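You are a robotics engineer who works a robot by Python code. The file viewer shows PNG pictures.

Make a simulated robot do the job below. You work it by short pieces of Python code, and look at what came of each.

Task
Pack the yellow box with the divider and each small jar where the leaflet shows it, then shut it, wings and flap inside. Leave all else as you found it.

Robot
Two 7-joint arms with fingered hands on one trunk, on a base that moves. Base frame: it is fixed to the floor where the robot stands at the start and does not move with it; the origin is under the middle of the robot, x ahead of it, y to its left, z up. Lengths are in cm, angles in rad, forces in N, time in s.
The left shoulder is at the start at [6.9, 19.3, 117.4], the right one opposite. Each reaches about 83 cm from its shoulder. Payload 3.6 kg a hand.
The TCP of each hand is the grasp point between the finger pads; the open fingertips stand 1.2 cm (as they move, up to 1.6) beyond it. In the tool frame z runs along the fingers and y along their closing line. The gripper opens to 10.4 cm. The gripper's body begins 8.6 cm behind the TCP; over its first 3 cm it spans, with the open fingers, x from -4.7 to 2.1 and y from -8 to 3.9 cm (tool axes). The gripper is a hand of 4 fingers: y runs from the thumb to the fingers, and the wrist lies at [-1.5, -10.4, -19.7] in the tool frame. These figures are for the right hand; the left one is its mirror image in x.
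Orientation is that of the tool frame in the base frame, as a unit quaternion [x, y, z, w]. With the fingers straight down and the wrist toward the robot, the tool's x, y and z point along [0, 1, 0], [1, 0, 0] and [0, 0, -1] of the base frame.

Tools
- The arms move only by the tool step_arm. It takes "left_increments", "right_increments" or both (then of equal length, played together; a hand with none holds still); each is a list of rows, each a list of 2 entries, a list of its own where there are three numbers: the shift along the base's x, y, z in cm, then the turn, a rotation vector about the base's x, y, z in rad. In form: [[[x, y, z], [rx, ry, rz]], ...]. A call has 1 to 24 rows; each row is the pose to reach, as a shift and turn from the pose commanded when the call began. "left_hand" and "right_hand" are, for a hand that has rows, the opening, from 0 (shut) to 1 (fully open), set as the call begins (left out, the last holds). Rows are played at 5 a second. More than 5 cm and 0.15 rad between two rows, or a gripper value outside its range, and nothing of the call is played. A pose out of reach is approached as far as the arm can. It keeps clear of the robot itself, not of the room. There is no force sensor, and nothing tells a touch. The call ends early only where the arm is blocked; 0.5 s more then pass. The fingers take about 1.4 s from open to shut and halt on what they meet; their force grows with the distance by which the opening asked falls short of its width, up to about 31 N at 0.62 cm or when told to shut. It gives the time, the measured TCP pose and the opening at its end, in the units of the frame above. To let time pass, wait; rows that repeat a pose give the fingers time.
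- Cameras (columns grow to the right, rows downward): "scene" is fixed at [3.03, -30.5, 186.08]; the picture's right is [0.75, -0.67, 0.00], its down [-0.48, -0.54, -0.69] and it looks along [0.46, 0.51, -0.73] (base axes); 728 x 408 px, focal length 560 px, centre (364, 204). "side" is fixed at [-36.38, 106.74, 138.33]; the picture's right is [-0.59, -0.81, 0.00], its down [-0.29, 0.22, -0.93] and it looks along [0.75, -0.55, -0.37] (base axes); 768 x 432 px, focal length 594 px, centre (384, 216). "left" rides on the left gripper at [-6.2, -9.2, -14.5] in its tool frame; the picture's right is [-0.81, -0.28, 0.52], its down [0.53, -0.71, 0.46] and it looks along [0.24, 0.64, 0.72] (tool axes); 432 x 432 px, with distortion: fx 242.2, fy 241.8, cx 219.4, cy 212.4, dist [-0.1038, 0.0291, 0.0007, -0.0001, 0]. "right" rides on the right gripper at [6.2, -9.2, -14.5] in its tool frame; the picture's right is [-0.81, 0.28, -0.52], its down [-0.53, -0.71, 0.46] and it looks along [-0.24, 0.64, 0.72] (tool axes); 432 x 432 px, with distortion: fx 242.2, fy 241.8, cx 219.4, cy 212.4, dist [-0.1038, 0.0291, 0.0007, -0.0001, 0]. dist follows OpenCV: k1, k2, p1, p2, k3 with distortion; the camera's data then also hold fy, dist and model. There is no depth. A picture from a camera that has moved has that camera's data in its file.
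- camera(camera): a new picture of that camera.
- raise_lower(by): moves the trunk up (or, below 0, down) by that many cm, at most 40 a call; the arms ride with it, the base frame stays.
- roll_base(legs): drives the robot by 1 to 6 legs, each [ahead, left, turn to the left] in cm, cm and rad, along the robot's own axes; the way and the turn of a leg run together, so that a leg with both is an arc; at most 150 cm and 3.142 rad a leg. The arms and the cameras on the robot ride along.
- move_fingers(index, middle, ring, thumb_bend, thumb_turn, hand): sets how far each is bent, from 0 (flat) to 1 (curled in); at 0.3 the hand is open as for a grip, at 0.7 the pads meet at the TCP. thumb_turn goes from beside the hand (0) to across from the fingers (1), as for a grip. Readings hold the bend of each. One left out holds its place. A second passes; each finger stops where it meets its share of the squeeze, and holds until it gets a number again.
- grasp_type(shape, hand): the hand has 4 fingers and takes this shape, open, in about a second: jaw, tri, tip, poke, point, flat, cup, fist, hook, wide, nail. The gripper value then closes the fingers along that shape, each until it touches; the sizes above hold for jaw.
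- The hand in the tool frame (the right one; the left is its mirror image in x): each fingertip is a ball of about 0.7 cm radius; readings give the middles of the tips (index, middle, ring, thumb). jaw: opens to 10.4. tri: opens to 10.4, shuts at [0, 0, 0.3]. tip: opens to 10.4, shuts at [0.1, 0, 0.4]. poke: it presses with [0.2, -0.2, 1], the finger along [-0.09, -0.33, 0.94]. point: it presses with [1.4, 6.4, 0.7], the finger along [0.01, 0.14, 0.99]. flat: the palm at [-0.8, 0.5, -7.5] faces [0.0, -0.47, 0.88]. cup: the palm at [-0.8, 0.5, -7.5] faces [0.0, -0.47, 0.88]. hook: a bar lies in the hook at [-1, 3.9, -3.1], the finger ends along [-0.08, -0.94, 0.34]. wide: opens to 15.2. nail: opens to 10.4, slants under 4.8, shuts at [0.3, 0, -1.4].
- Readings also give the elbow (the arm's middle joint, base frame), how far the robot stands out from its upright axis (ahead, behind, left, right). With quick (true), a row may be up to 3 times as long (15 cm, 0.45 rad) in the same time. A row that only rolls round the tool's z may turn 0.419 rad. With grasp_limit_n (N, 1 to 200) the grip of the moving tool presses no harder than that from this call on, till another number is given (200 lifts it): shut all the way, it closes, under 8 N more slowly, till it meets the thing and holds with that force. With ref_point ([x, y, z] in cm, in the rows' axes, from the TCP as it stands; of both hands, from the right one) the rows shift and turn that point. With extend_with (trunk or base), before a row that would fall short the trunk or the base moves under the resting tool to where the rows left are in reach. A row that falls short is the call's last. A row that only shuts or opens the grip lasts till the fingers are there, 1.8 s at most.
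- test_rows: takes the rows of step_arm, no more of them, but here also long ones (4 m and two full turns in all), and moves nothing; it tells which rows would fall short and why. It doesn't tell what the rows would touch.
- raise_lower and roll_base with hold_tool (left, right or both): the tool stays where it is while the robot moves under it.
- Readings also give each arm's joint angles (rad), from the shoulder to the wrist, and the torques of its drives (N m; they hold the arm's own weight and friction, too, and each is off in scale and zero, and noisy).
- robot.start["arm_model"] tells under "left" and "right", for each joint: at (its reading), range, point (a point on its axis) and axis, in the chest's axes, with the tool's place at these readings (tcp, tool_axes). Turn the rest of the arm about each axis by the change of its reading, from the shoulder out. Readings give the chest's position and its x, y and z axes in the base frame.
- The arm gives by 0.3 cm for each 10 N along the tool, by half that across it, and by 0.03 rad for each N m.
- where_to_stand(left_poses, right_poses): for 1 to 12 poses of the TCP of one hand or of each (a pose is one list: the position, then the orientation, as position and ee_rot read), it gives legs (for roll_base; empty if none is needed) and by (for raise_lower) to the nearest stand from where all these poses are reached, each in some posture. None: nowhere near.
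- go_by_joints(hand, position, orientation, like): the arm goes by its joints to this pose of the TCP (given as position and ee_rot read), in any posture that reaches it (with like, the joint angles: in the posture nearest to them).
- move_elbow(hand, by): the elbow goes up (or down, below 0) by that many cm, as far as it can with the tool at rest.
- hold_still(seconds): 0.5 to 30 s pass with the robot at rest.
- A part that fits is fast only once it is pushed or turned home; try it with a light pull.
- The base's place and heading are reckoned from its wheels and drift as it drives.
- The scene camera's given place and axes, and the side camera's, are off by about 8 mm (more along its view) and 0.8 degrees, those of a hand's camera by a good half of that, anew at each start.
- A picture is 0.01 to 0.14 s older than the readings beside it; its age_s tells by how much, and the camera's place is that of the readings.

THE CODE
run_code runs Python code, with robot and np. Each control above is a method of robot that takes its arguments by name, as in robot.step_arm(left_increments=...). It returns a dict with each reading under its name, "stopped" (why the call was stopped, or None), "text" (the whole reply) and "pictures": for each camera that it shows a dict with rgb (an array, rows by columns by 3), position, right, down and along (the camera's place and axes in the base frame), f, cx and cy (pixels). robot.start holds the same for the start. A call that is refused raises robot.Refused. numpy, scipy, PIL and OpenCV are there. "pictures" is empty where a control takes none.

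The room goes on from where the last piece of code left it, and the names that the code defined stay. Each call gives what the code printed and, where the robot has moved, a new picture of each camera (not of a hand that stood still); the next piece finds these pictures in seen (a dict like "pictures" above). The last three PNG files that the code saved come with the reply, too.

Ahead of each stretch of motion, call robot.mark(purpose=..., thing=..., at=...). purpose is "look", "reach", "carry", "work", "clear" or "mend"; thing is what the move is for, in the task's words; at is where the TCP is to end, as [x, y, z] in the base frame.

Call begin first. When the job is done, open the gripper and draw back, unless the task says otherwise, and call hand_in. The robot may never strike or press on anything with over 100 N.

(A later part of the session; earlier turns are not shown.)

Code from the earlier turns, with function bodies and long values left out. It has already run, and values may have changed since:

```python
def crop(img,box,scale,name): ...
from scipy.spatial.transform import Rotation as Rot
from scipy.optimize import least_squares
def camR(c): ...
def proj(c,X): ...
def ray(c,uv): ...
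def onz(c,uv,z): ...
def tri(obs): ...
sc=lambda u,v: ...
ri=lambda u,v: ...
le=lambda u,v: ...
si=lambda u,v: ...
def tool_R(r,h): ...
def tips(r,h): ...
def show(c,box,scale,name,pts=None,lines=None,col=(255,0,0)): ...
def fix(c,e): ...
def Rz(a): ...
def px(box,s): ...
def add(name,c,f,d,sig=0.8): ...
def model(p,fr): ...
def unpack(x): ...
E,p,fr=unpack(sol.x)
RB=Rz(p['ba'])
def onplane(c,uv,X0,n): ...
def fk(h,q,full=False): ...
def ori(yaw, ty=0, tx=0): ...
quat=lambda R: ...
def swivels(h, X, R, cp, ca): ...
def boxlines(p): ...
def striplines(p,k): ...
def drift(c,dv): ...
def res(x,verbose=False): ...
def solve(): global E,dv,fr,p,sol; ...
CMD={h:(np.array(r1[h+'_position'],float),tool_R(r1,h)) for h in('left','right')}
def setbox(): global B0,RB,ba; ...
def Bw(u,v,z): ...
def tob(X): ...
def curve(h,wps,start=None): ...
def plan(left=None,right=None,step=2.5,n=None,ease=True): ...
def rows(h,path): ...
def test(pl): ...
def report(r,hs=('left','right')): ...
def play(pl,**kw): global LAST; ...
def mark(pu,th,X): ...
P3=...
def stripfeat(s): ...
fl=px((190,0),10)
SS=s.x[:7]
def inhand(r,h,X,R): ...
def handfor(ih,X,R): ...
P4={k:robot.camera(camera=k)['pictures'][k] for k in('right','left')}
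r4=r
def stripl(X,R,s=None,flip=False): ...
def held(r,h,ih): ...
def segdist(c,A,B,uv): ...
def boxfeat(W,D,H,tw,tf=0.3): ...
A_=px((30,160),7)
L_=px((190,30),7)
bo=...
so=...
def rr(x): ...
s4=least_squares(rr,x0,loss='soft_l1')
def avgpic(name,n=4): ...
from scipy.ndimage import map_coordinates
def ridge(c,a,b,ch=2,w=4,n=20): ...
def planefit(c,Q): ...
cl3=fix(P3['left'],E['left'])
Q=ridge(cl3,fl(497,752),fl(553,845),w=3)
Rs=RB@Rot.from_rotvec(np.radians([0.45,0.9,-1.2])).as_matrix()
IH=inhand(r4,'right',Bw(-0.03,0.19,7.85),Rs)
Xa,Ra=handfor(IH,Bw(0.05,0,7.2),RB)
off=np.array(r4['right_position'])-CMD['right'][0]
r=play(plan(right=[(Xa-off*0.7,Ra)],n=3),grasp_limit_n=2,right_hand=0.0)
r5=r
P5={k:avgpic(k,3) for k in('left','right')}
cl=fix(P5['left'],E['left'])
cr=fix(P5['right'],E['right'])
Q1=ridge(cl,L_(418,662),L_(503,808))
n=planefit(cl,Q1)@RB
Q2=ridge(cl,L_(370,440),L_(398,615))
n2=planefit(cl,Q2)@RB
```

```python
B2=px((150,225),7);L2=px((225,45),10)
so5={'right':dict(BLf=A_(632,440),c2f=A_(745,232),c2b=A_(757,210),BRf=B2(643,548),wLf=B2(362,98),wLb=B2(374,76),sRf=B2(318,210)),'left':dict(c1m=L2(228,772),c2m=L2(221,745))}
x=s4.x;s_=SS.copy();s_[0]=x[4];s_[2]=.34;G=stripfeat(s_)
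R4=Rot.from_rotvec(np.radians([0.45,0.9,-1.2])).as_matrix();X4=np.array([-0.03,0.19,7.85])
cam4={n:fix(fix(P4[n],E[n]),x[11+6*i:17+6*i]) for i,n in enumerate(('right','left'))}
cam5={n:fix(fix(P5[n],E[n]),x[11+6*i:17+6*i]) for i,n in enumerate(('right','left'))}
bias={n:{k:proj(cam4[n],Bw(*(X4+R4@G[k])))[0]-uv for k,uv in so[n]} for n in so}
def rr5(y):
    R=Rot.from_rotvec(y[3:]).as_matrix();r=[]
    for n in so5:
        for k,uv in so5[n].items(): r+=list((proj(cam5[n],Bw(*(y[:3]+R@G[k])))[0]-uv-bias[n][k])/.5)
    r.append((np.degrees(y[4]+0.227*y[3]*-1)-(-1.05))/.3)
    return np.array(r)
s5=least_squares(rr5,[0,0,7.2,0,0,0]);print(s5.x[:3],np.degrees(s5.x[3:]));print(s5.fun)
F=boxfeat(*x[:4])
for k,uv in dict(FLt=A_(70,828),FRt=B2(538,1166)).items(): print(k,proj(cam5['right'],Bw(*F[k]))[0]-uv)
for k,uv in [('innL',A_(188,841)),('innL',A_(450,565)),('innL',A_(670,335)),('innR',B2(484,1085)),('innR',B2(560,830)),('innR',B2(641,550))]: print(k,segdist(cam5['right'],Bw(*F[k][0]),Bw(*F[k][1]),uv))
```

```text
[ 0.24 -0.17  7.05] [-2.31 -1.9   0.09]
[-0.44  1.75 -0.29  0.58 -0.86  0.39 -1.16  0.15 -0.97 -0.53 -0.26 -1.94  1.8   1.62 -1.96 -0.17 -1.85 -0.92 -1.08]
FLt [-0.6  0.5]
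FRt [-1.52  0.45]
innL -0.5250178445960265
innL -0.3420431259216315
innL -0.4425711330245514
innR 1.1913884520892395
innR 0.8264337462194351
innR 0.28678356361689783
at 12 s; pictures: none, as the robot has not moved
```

```python
from scipy.ndimage import gaussian_filter1d
def stepe(c,a,b,w=2.5,n=14,ch=None):
    im=(c['rgb'].astype(float)/255)**2.0*255
    a=np.array(a);b=np.array(b);t=(b-a)/np.linalg.norm(b-a);nn=np.array([-t[1],t[0]]);out=[]
    o=np.linspace(-w-1,w+1,57)
    for q in np.linspace(a,b,n):
        V=0
        for dt in(-1,0,1):
            Q=q+dt*t+o[:,None]*nn
            V=V+np.stack([map_coordinates(c['rgb'][:,:,k].astype(float),[Q[:,1]-.5,Q[:,0]-.5],order=1) for k in (range(3) if ch is None else [ch])],1)
        g=np.linalg.norm(gaussian_filter1d(V,3,axis=0,order=1),axis=1);g[np.abs(o)>w]=0
        g=np.clip(g-.6*g.max(),0,None);out.append(q+nn*(g@o)/g.sum())
    return np.array(out)
def linedist(c,A,B,Q):
    o=np.array(c['position']);n=np.cross(A-o,B-o);n/=np.linalg.norm(n)
    return np.array([ray(c,q)[1]@n for q in Q])*c['f']
def undist(c,Q): # rays in the camera frame
    R=camR(c);return np.array([R@ray(c,q)[1] for q in Q])
def ld(c,A,B,Dc):
    o=np.array(c['position']);n=np.cross(A-o,B-o);n/=np.linalg.norm(n)
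    return Dc@(camR(c)@n)*c['f']
ED=[('right','top',ridge(cr,A_(775,238),B2(340,70))),('right','bot',stepe(cr,A_(660,460),B2(620,535),ch=2,n=24)),('right','endL',stepe(cr,A_(640,410),A_(700,255),ch=2,n=8)),('right','endR',stepe(cr,B2(655,543),B2(700,522),ch=2,n=5)),
('right','innL',stepe(cr,A_(200,828),A_(650,355))),('right','outL',stepe(cr,A_(120,775),A_(660,262))),('right','innR',stepe(cr,B2(488,1070),B2(635,570),w=2)),('right','outR',stepe(cr,B2(552,1120),B2(703,560))),('right','front',ridge(cr,A_(150,858),A_(590,1140),w=5)),('right','front',ridge(cr,B2(60,887),B2(480,1115),w=5)),
('left','top',Q2),('left','endLm',Q1),('left','bot',stepe(cl,L2(290,520),L2(380,960),ch=2)),
('left','innL',stepe(cl,L_(860,678),L_(340,893),w=2)),('left','outL',stepe(cl,L_(900,700),L_(340,930),w=2))]
ED=[(n,k,undist(fix(P5[n],E[n]),Q)) for n,k,Q in ED]
def slines(L,H,t):
    return dict(top=([0,L/2,H],[0,-L/2,H]),bot=([-t/2,L/2,0],[-t/2,-L/2,0]),endL=([-t/2,L/2,0],[-t/2,L/2,H]),endR=([-t/2,-L/2,0],[-t/2,-L/2,H]),endLm=([0,L/2,0],[0,L/2,H]))
def rr(x,vb=False):
    F=boxfeat(*x[:4]);G=slines(x[4],x[23],.3);R=Rot.from_rotvec(x[8:11]).as_matrix();r=[]
    cs={n:fix(fix(P5[n],E[n]),x[11+6*i:17+6*i]) for i,n in enumerate(('right','left'))}
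    for n,k,Dc in ED:
        A,B=F[k] if k in F else [x[5:8]+R@g for g in G[k]]
        e=ld(cs[n],Bw(*A),Bw(*B),Dc);r+=list(e/(.8 if k!='front' else 2))
        if vb: print(n,k,round(e.mean(),2),round(np.polyfit(np.linspace(0,1,len(e)),e,1)[0],2),round(e.std(),2))
    for k,uv in bo['left'][:5]: r+=list((proj(cs['left'],Bw(*F[k]))[0]-uv)/.7)
    for k,uv in dict(FLt=A_(70,828),FRt=B2(538,1166),FRb=B2(222,1143),FLb=A_(88,1000)).items(): r+=list((proj(cs['right'],Bw(*F[k]))[0]-uv)/1.)
    for i in(0,1): r+=list(x[11+6*i:14+6*i]/.006)+list(x[14+6*i:17+6*i]/.2)
    r+=[(x[0]-15.28)/.1,(x[1]-14.04)/.1,(x[2]-7.05)/.1,(x[4]-12.97)/.1,(x[23]-4.52)/.08]
    return np.array(r)
x0=np.concatenate([[15.3,14,7,.9,13,0,0,7.1,0,0,0],np.zeros(12),[4.5]])
s5=least_squares(rr,x0,loss='soft_l1');x=s5.x;sd=np.sqrt(np.diag(np.linalg.inv(s5.jac.T@s5.jac)));rr(x,True)
print('W D H tw L',x[:5],sd[:5],x[23]);print('strip',x[5:8],sd[5:8],np.degrees(x[8:11]),np.degrees(sd[8:11]));print(np.degrees(x[11:14]),x[14:17],np.degrees(x[17:20]),x[20:23])
```

```text
right top -0.02 -0.16 0.06
right bot 0.04 -0.16 0.07
right endL -0.12 0.65 0.49
right endR 0.08 0.01 0.14
right innL 0.02 0.03 0.06
right outL -0.06 0.53 0.2
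right innR 0.04 0.06 0.17
right outR 0.02 -0.39 0.18
right front -0.05 0.19 0.59
right front 0.01 0.29 0.62
left top -0.01 0.21 0.08
left endLm 0.01 -0.4 0.15
left bot -0.19 -1.01 0.57
left innL 0.04 0.08 0.07
left outL -0.28 -0.28 0.14
W D H tw L [15.37 14.05  7.05  0.86 13.02] [0.09 0.07 0.09 0.02 0.1 ] 4.558259369753269
strip [ 0.1  -0.09  7.01] [0.06 0.05 0.15] [-2.44 -0.84  0.  ] [0.75 0.6  0.43]
[ 0.05  0.05 -0.1 ] [-0.07  0.    0.19] [ 0.06 -0.05 -0.07] [-0.01 -0.13  0.09]
at 12 s; pictures: none, as the robot has not moved
```

```python
IH=inhand(r5,'right',Bw(0.1,-0.09,7.1),RB@Rot.from_rotvec(np.radians([-2.3,-0.85,0])).as_matrix())
Xa,Ra=handfor(IH,Bw(0.1,0,6.0),RB);Xb,Rb=handfor(IH,Bw(0.1,0,0.3),RB)
print(tob(Xa),tob(Xb))
path=[(Xa+(Xb-Xa)*t,Ra) for t in (0,0.22,0.46,0.68,0.85,0.95,1.0)]
r=play({'right':path})
r6=r;P6={k:avgpic(k,3) for k in('left','right')}
show(fix(P6['left'],E['left']),(190,50,340,190),7,'b.png')
show(fix(P6['right'],E['right']),(60,130,305,370),5,'a.png',lines=stripl(*held(r6,'right',IH)))
```

```text
[ 0.2  -1.96  9.61] [ 0.2  -1.96  3.91]
t 13.8 stopped None
right [63.33 18.09 83.08] box [ 0.24 -1.81  4.11] err [0.02 0.15 0.2 ] [-0.02 -0.05  0.08] gap 0.01 q [ 1.17  0.16 -1.19  1.87  0.12 -1.56  1.07] elb [45.28, -13.7, 93.93]
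   tips [[0.59, 0.32, 0.39], [-0.96, 0.52, 0.36], [-2.76, 0.49, -0.07], [-0.02, -1.08, 0.38]] bend [0.69, 0.7, 0.71, 0.7, 1.0] tq [11.5, -2.49, 5.11, 4.33, -0.72, 0.48, 0.1]
at 14 s; pictures: scene, right, side, b.png, a.png
```

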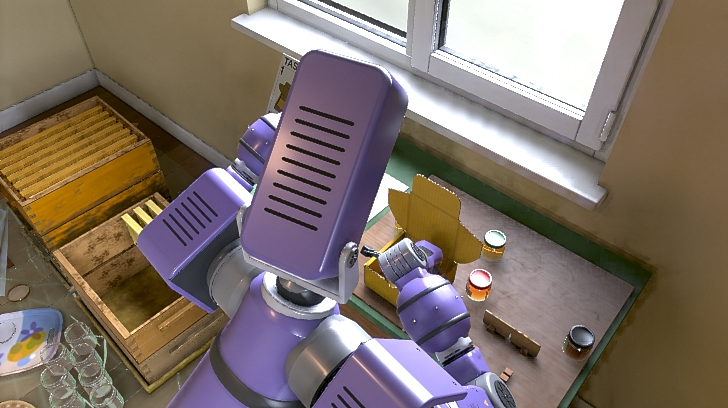

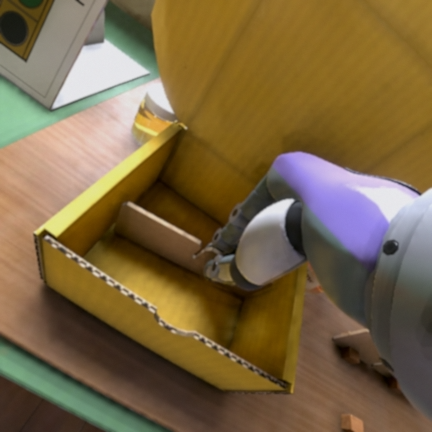

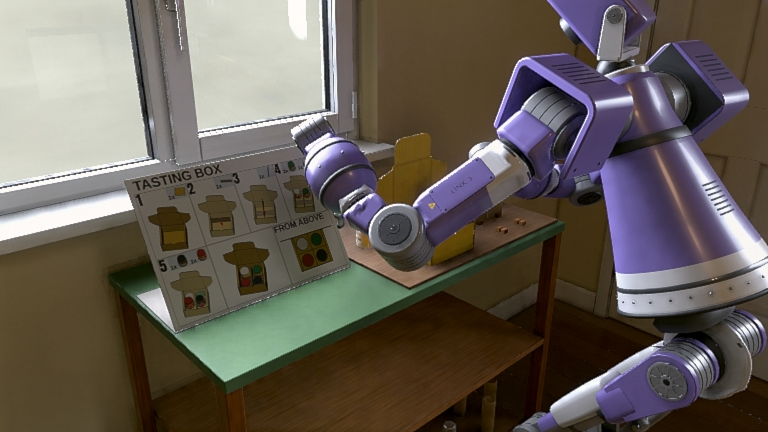

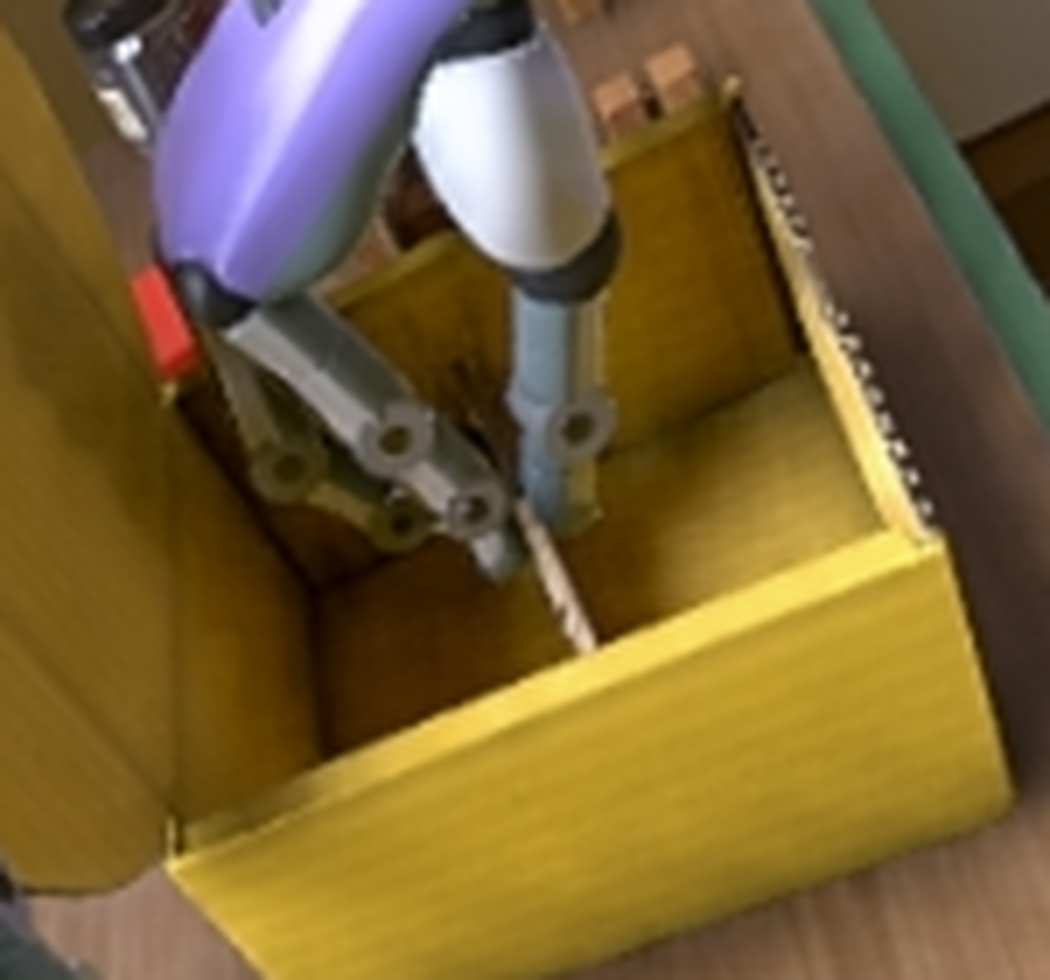

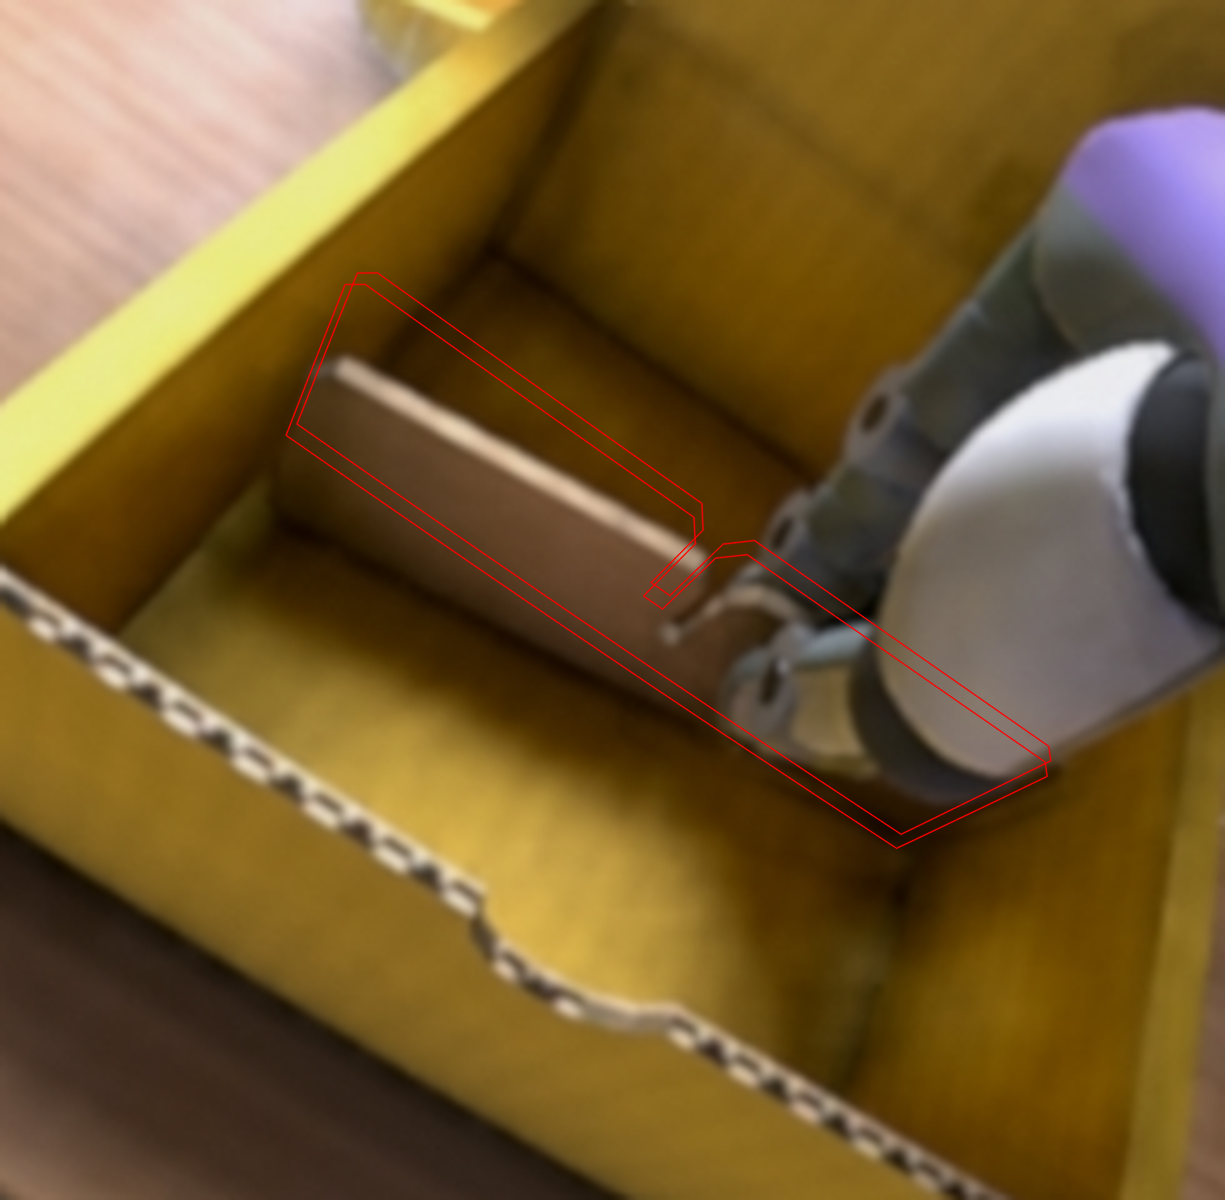

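```python
def showg(c,box,scale,name,g=0.6,**kw):
    c2=dict(c);c2['rgb']=np.uint8(255*(c['rgb']/255.)**g);show(c2,box,scale,name,**kw)
showg(fix(P6['right'],E['right']),(100,190,290,320),6,'a.png')
showg(fix(P6['left'],E['left']),(235,85,295,155),14,'b.png')
showg(fix(P6['right'],E['right']),(20,110,320,410),4,'c.png',lines=boxlines(p))
```

```text
at 14 s; pictures: a.png, b.png, c.png
```

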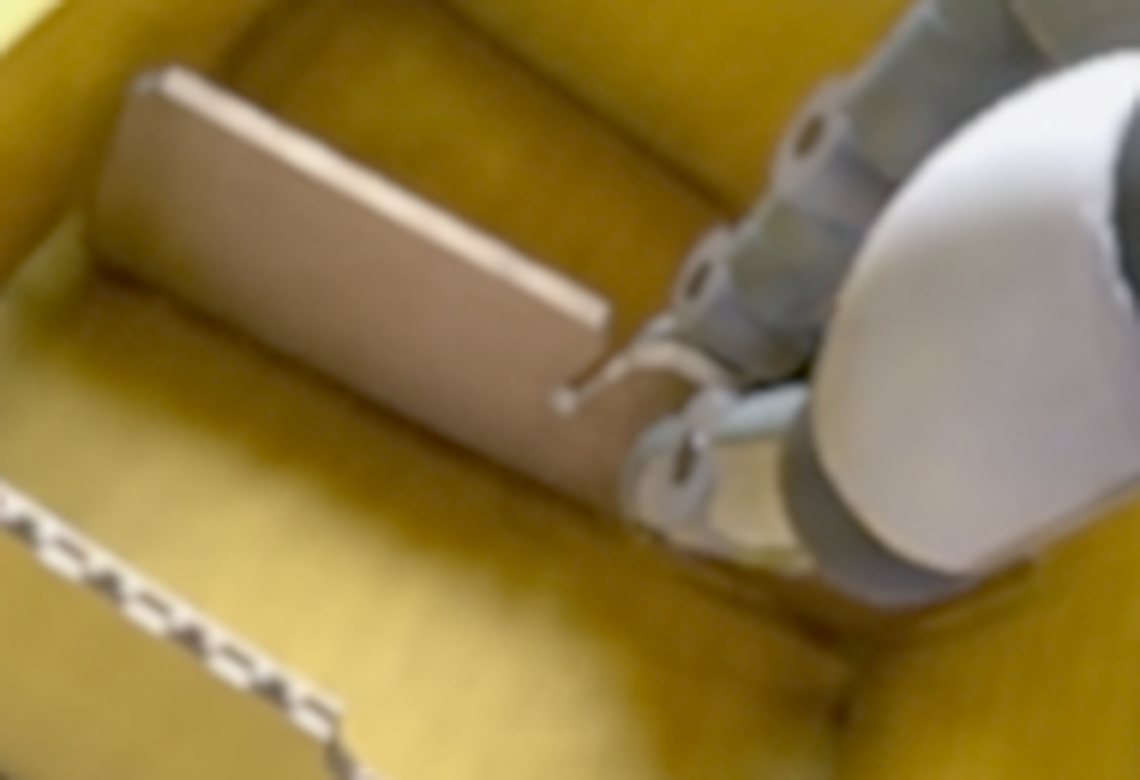

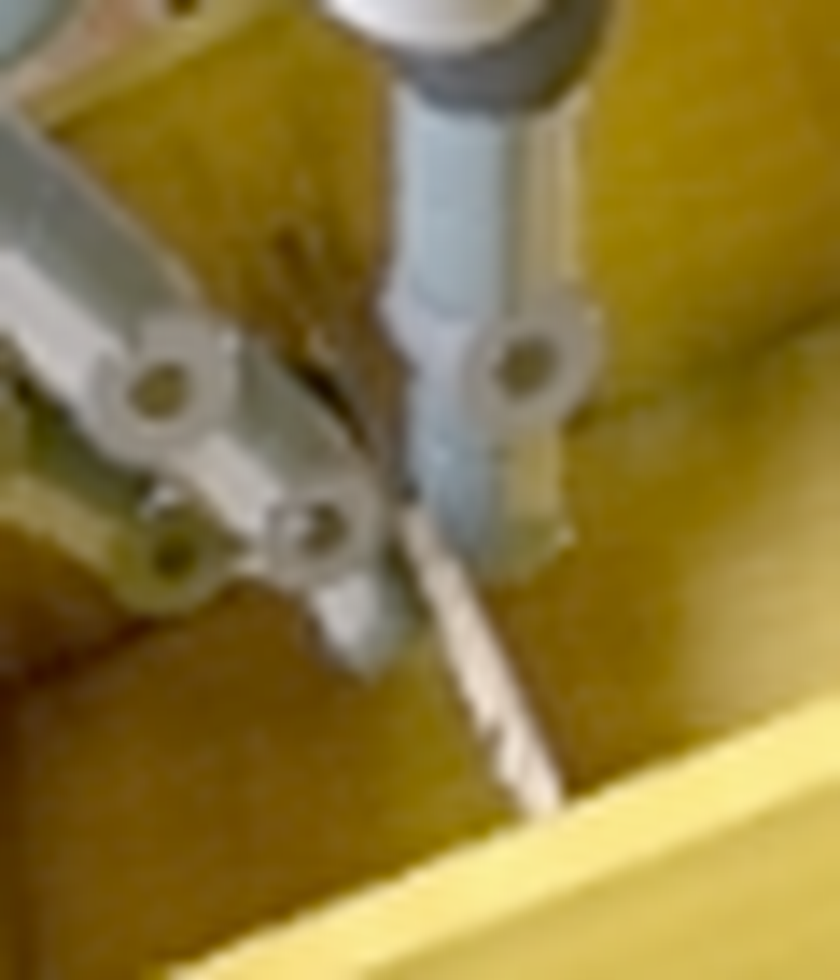

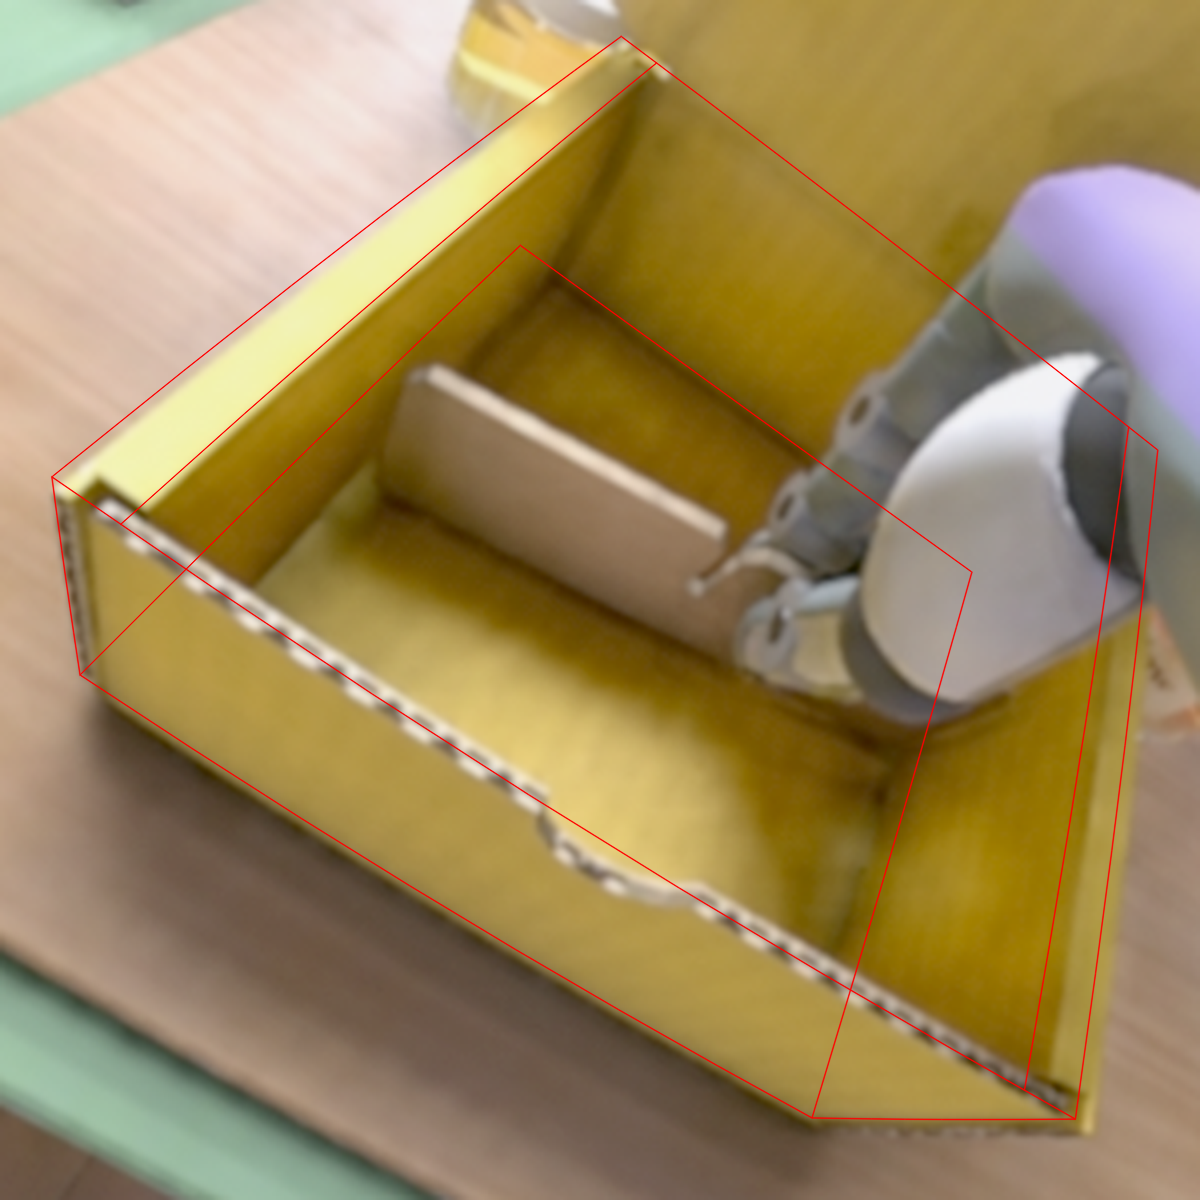

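```python
BD=[15.37,14.05,7.05,0.86];SD=np.array([13.0,4.55,.3,.3,.5,.19,2.15])
cr=fix(P6['right'],E['right']);cl=fix(P6['left'],E['left'])
a_=px((100,190),6);b_=px((235,85),14);c_=px((20,110),4)
def fitrel(cams,lines,pts,x0,prior=None,vb=True,sig=None,SDv=None):
    # cams: dict of fixed cams; lines (cam,key,pixels); pts (cam,key,uv); unknown: strip pose in the box frame + camera slack
    names=list(cams);F=boxfeat(*BD);sd_=SD if SDv is None else SDv;G=slines(sd_[0],sd_[1],.3);GP=stripfeat(sd_)
    LL=[(n,k,undist(cams[n],Q)) for n,k,Q in lines]
    def rr(x,v=False):
        R=Rot.from_rotvec(x[3:6]).as_matrix();r=[]
        cs={n:fix(cams[n],x[6+6*i:12+6*i]) for i,n in enumerate(names)}
        for n,k,Dc in LL:
            A,B=F[k] if k in F else [x[:3]+R@g for g in G[k]]
            e=ld(cs[n],Bw(*A),Bw(*B),Dc);r+=list(e/(sig or {}).get(k,2 if k=='front' else .9))
            if v: print(n,k,round(e.mean(),2),round(np.polyfit(np.linspace(0,1,len(e)),e,1)[0],2),round(e.std(),2))
        for n,k,uv in pts:
            e=proj(cs[n],Bw(*(F[k] if k in F else x[:3]+R@GP[k])))[0]-uv;r+=list(e/(sig or {}).get(k,.8))
            if v: print(n,k,e,end='; ')
        for i in range(len(names)): r+=list(x[6+6*i:9+6*i]/.006)+list(x[9+6*i:12+6*i]/.2)
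        if prior: r+=prior(x)
        return np.array(r)
    s=least_squares(rr,np.concatenate([x0,np.zeros(6*len(names))]),loss='soft_l1');x=s.x;sd=np.sqrt(np.diag(np.linalg.inv(s.jac.T@s.jac)))
    rr(x,vb);print('\nstrip',x[:3],sd[:3],np.degrees(x[3:6]),np.degrees(sd[3:6]))
    for i,n in enumerate(names): print(n,np.degrees(x[6+6*i:9+6*i]),x[9+6*i:12+6*i],'cam shift in box',(fix(cams[n],x[6+6*i:12+6*i])['position']-cams[n]['position'])@RB)
    return x,{n:fix(cams[n],x[6+6*i:12+6*i]) for i,n in enumerate(names)}
LEFTL=[('left','innL',stepe(cl,L_(860,678),L_(340,893),w=2)),('left','outL',stepe(cl,L_(900,700),L_(340,930),w=2))]
LEFTP=[('left',k,uv) for k,uv in bo['left'][:5]]
lines=[('right','top',ridge(cr,a_(190,92),a_(585,305))),('right','bot',stepe(cr,a_(250,350),a_(600,508),ch=2)),('right','endL',stepe(cr,a_(100,200),a_(130,105),ch=2,n=6)),
('right','innL',stepe(cr,c_(160,505),c_(560,150))),('right','outL',stepe(cr,c_(110,445),c_(440,185))),('right','innR',stepe(cr,c_(1048,1065),c_(1106,660),w=2)),('right','outR',stepe(cr,c_(1098,1090),c_(1138,760))),('right','front',ridge(cr,c_(130,525),c_(520,790),w=6)),('right','front',ridge(cr,c_(730,912),c_(1050,1092),w=6)),
('left','top',ridge(cl,b_(425,545),b_(535,785)))]+LEFTL
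pts=[('right',k,a_(*v)) for k,v in dict(c2f=(163,92),c2b=(175,65),wLf=(600,333),wLb=(612,306),sRf=(566,415)).items()]+[('right','FLt',c_(56,490)),('right','FRt',c_(1092,1135)),('right','inBL',c_(556,277))]+LEFTP
x6,cs=fitrel(dict(right=cr,left=cl),lines,pts,[0,0,.3,0,0,.1])
X6=Bw(*x6[:3]);R6=RB@Rot.from_rotvec(x6[3:6]).as_matrix()
showg(cs['right'],(100,190,290,320),6,'a.png',lines=stripl(X6,R6,SD))
showg(cs['left'],(235,85,295,155),14,'b.png',lines=stripl(X6,R6,SD))
```

```text
right top 0.02 0.21 0.08
right bot -0.02 -0.76 0.3
right endL -0.12 -0.65 0.23
right innL -0.07 -0.31 0.1
right outL 0.0 0.11 0.08
right innR 0.05 -0.04 0.09
right outR -0.09 -0.1 0.19
right front 0.01 -0.0 0.88
right front 0.1 1.01 1.28
left top -0.08 -0.48 0.19
left innL 0.05 0.14 0.08
left outL -0.27 -0.24 0.15
right c2f [ 0.09 -0.29]; right c2b [0.22 1.04]; right wLf [-0.27 -1.15]; right wLb [-1.02 -0.02]; right sRf [0.13 0.02]; right FLt [-0.12 -0.07]; right FRt [-0.17  0.14]; right inBL [-2.24 -1.21]; left FRt [-0.24  0.41]; left FLt [-0.53  1.2 ]; left FLb [0.37 1.69]; left BLt [0.35 1.16]; left BRt [-0.02 -0.08]; 
strip [ 0.03 -0.04  0.32] [0.06 0.06 0.09] [ 0.65 -4.53  8.19] [0.97 0.53 0.67]
right [-0.27  0.1  -0.17] [-0.1  -0.11  0.05] cam shift in box [ 0.07  0.14 -0.03]
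left [ 0.03 -0.05 -0.04] [-0.01 -0.11  0.06] cam shift in box [-0.   -0.12  0.01]
at 14 s; pictures: a.png, b.png
```

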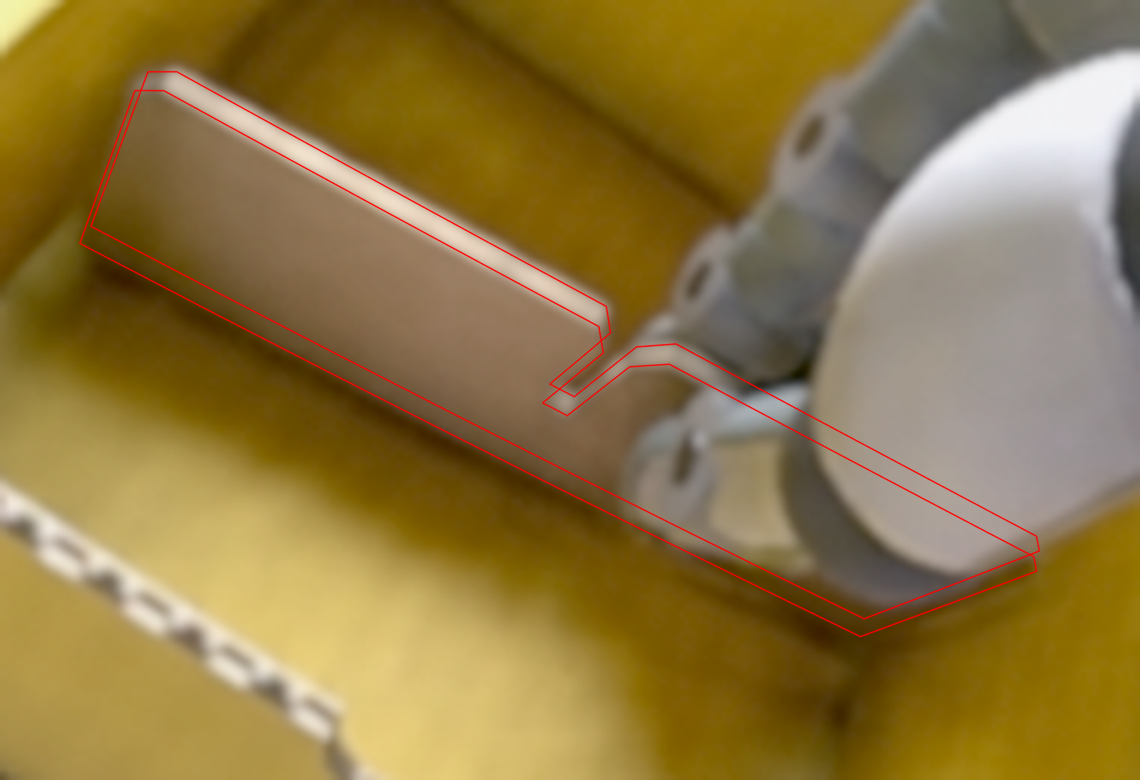

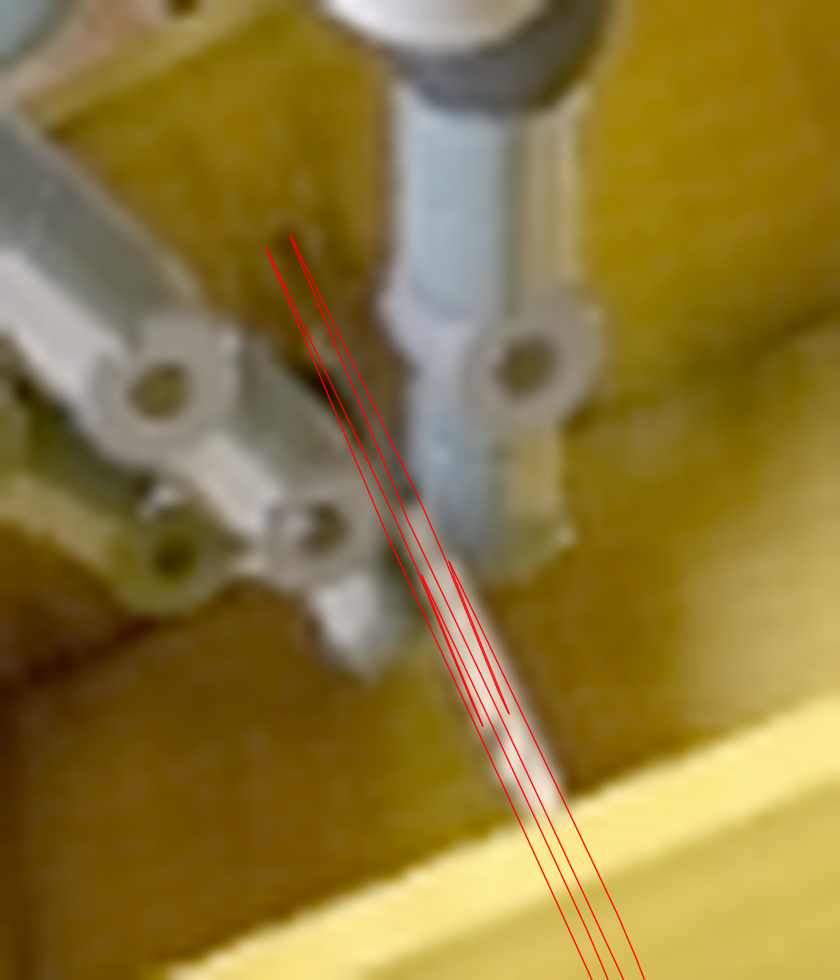

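```python
c8=fix(avgpic('right',6),E['right']);im=c8['rgb'].astype(float)
cc=cs['right']
for a in (4.5,3,1.5,0.3):
    print('a',a)
    for z in np.arange(0.8,-1.3,-0.2):
        Q=proj(cc,[X6+R6@[-.15,a+da,z] for da in np.linspace(-.5,.5,9)])
        v=np.array([map_coordinates(im[:,:,k],[Q[:,1]-.5,Q[:,0]-.5],order=1).mean() for k in range(3)])
        print('  %.1f'%z,v.round(0),round(v[2]/v[0],2),end=';')
    print()
cl8=fix(avgpic('left',6),E['left'])
showg(cl8,(235,85,295,155),14,'b.png',g=0.5)
showg(c8,(100,200,270,320),7,'a.png',g=0.45)
```

```text
a 4.5
  0.8 [60. 39. 11.] 0.18;  0.6 [56. 36.  8.] 0.15;  0.4 [51. 33.  6.] 0.11;  0.2 [46. 28.  4.] 0.08;  0.0 [39. 22.  1.] 0.02;  -0.2 [33. 17.  0.] 0.0;  -0.4 [33. 17.  0.] 0.0;  -0.6 [38. 20.  0.] 0.0;  -0.8 [44. 25.  0.] 0.01;  -1.0 [50. 29.  1.] 0.02;  -1.2 [53. 32.  1.] 0.01;
a 3
  0.8 [69. 46. 21.] 0.3;  0.6 [64. 42. 18.] 0.28;  0.4 [60. 39. 15.] 0.25;  0.2 [54. 35. 12.] 0.22;  0.0 [45. 27.  6.] 0.13;  -0.2 [37. 20.  1.] 0.02;  -0.4 [36. 18.  0.] 0.0;  -0.6 [40. 21.  0.] 0.0;  -0.8 [46. 26.  0.] 0.01;  -1.0 [51. 30.  1.] 0.02;  -1.2 [55. 33.  1.] 0.02;
a 1.5
  0.8 [73. 49. 27.] 0.38;  0.6 [69. 46. 25.] 0.36;  0.4 [65. 43. 22.] 0.35;  0.2 [58. 39. 19.] 0.32;  0.0 [48. 29. 11.] 0.23;  -0.2 [36. 19.  2.] 0.07;  -0.4 [32. 15.  0.] 0.0;  -0.6 [35. 17.  0.] 0.0;  -0.8 [42. 22.  0.] 0.0;  -1.0 [48. 27.  1.] 0.02;  -1.2 [53. 30.  1.] 0.02;
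a 0.3
  0.8 [72. 48. 26.] 0.36;  0.6 [67. 45. 23.] 0.34;  0.4 [63. 42. 20.] 0.32;  0.2 [57. 37. 17.] 0.3;  0.0 [47. 29. 10.] 0.21;  -0.2 [36. 19.  2.] 0.06;  -0.4 [33. 15.  0.] 0.0;  -0.6 [36. 18.  0.] 0.0;  -0.8 [43. 23.  0.] 0.0;  -1.0 [50. 28.  1.] 0.02;  -1.2 [55. 32.  1.] 0.02;
at 14 s; pictures: b.png, a.png
```

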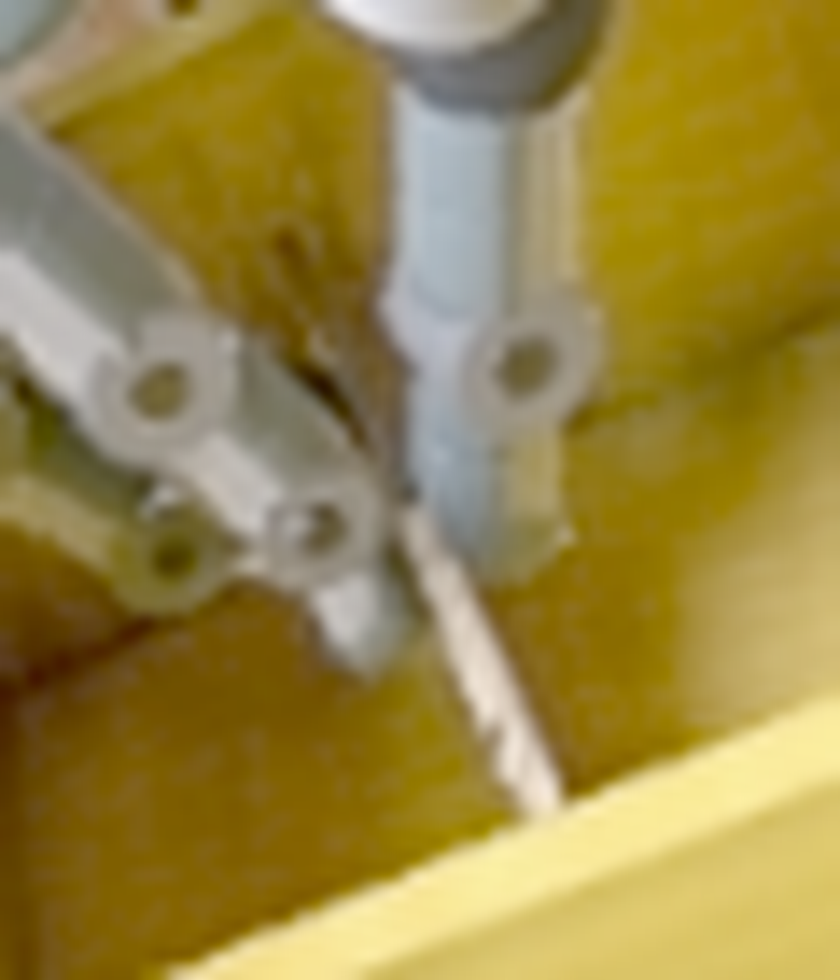

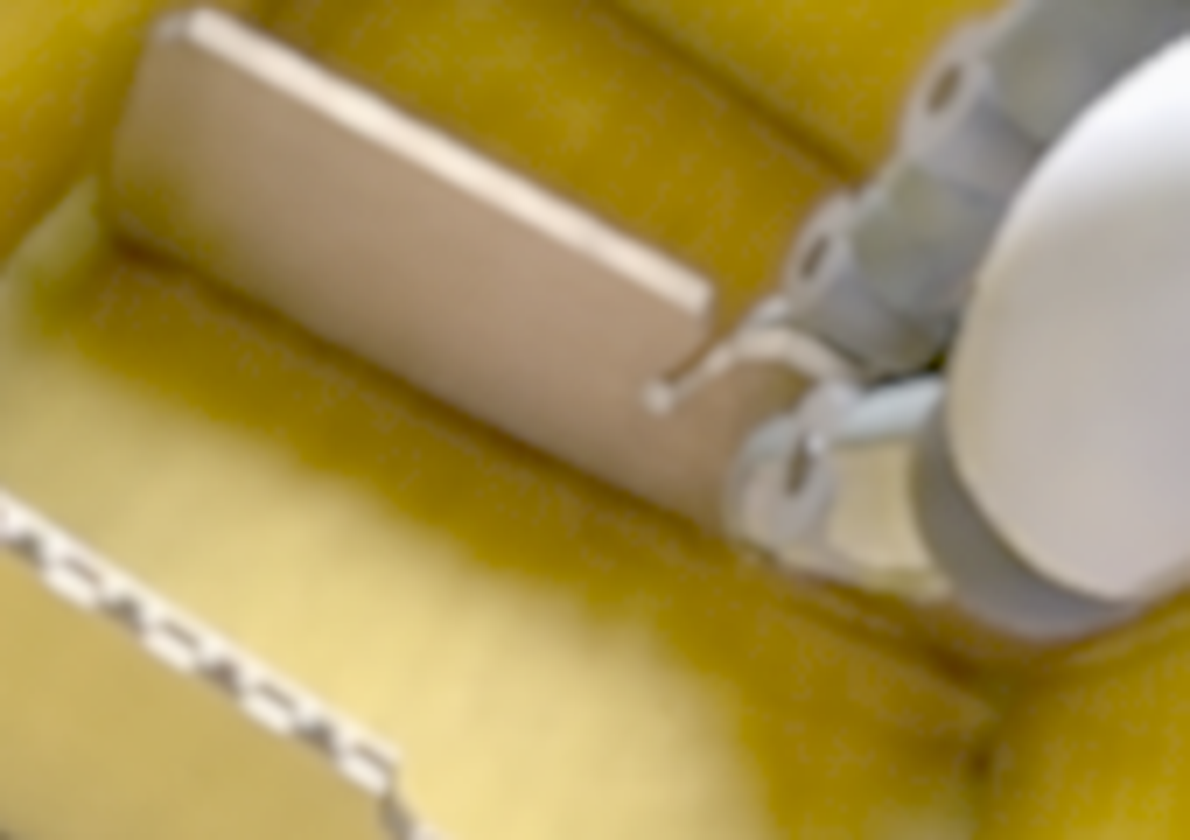

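```python
mark('work','divider strip with the slot up',Bw(0.3,-1.9,4.0))
R6=RB@Rot.from_rotvec(np.radians([0.3,-3.7,8.0])).as_matrix();X6=Bw(-0.02,-0.04,0.38)
Xc,Rc=CMD['right']
IHc=(Rc.T@(X6-Xc),Rc.T@R6)   # relative to the commanded pose
Xa,Ra=handfor(IHc,Bw(0.1,0,0.28),RB);print(tob(Xa))
r=play(plan(right=[(Xa,Ra)],n=4))
r7=r;P7={k:avgpic(k,4) for k in('left','right')}
showg(fix(P7['right'],E['right']),(100,180,290,320),6,'a.png')
showg(fix(P7['left'],E['left']),(235,85,295,155),14,'b.png')
showg(fix(P7['right'],E['right']),(20,110,320,410),4,'c.png')
```

```text
[ 0.28 -1.93  3.81]
t 14.9 stopped None
right [63.26 18.17 82.85] box [ 0.17 -1.72  3.88] err [-0.13  0.19  0.07] [ 0.2  -0.14  0.11] gap 0.01 q [ 1.17  0.09 -1.15  1.81  0.11 -1.67  1.14] elb [45.53, -11.56, 93.69]
   tips [[0.59, 0.32, 0.39], [-0.96, 0.52, 0.36], [-2.76, 0.49, -0.07], [-0.02, -1.08, 0.38]] bend [0.69, 0.7, 0.71, 0.7, 1.0] tq [11.19, -3.83, 4.7, 3.97, -0.7, 0.31, 0.08]
at 15 s; pictures: scene, right, side, a.png, b.png, c.png
```

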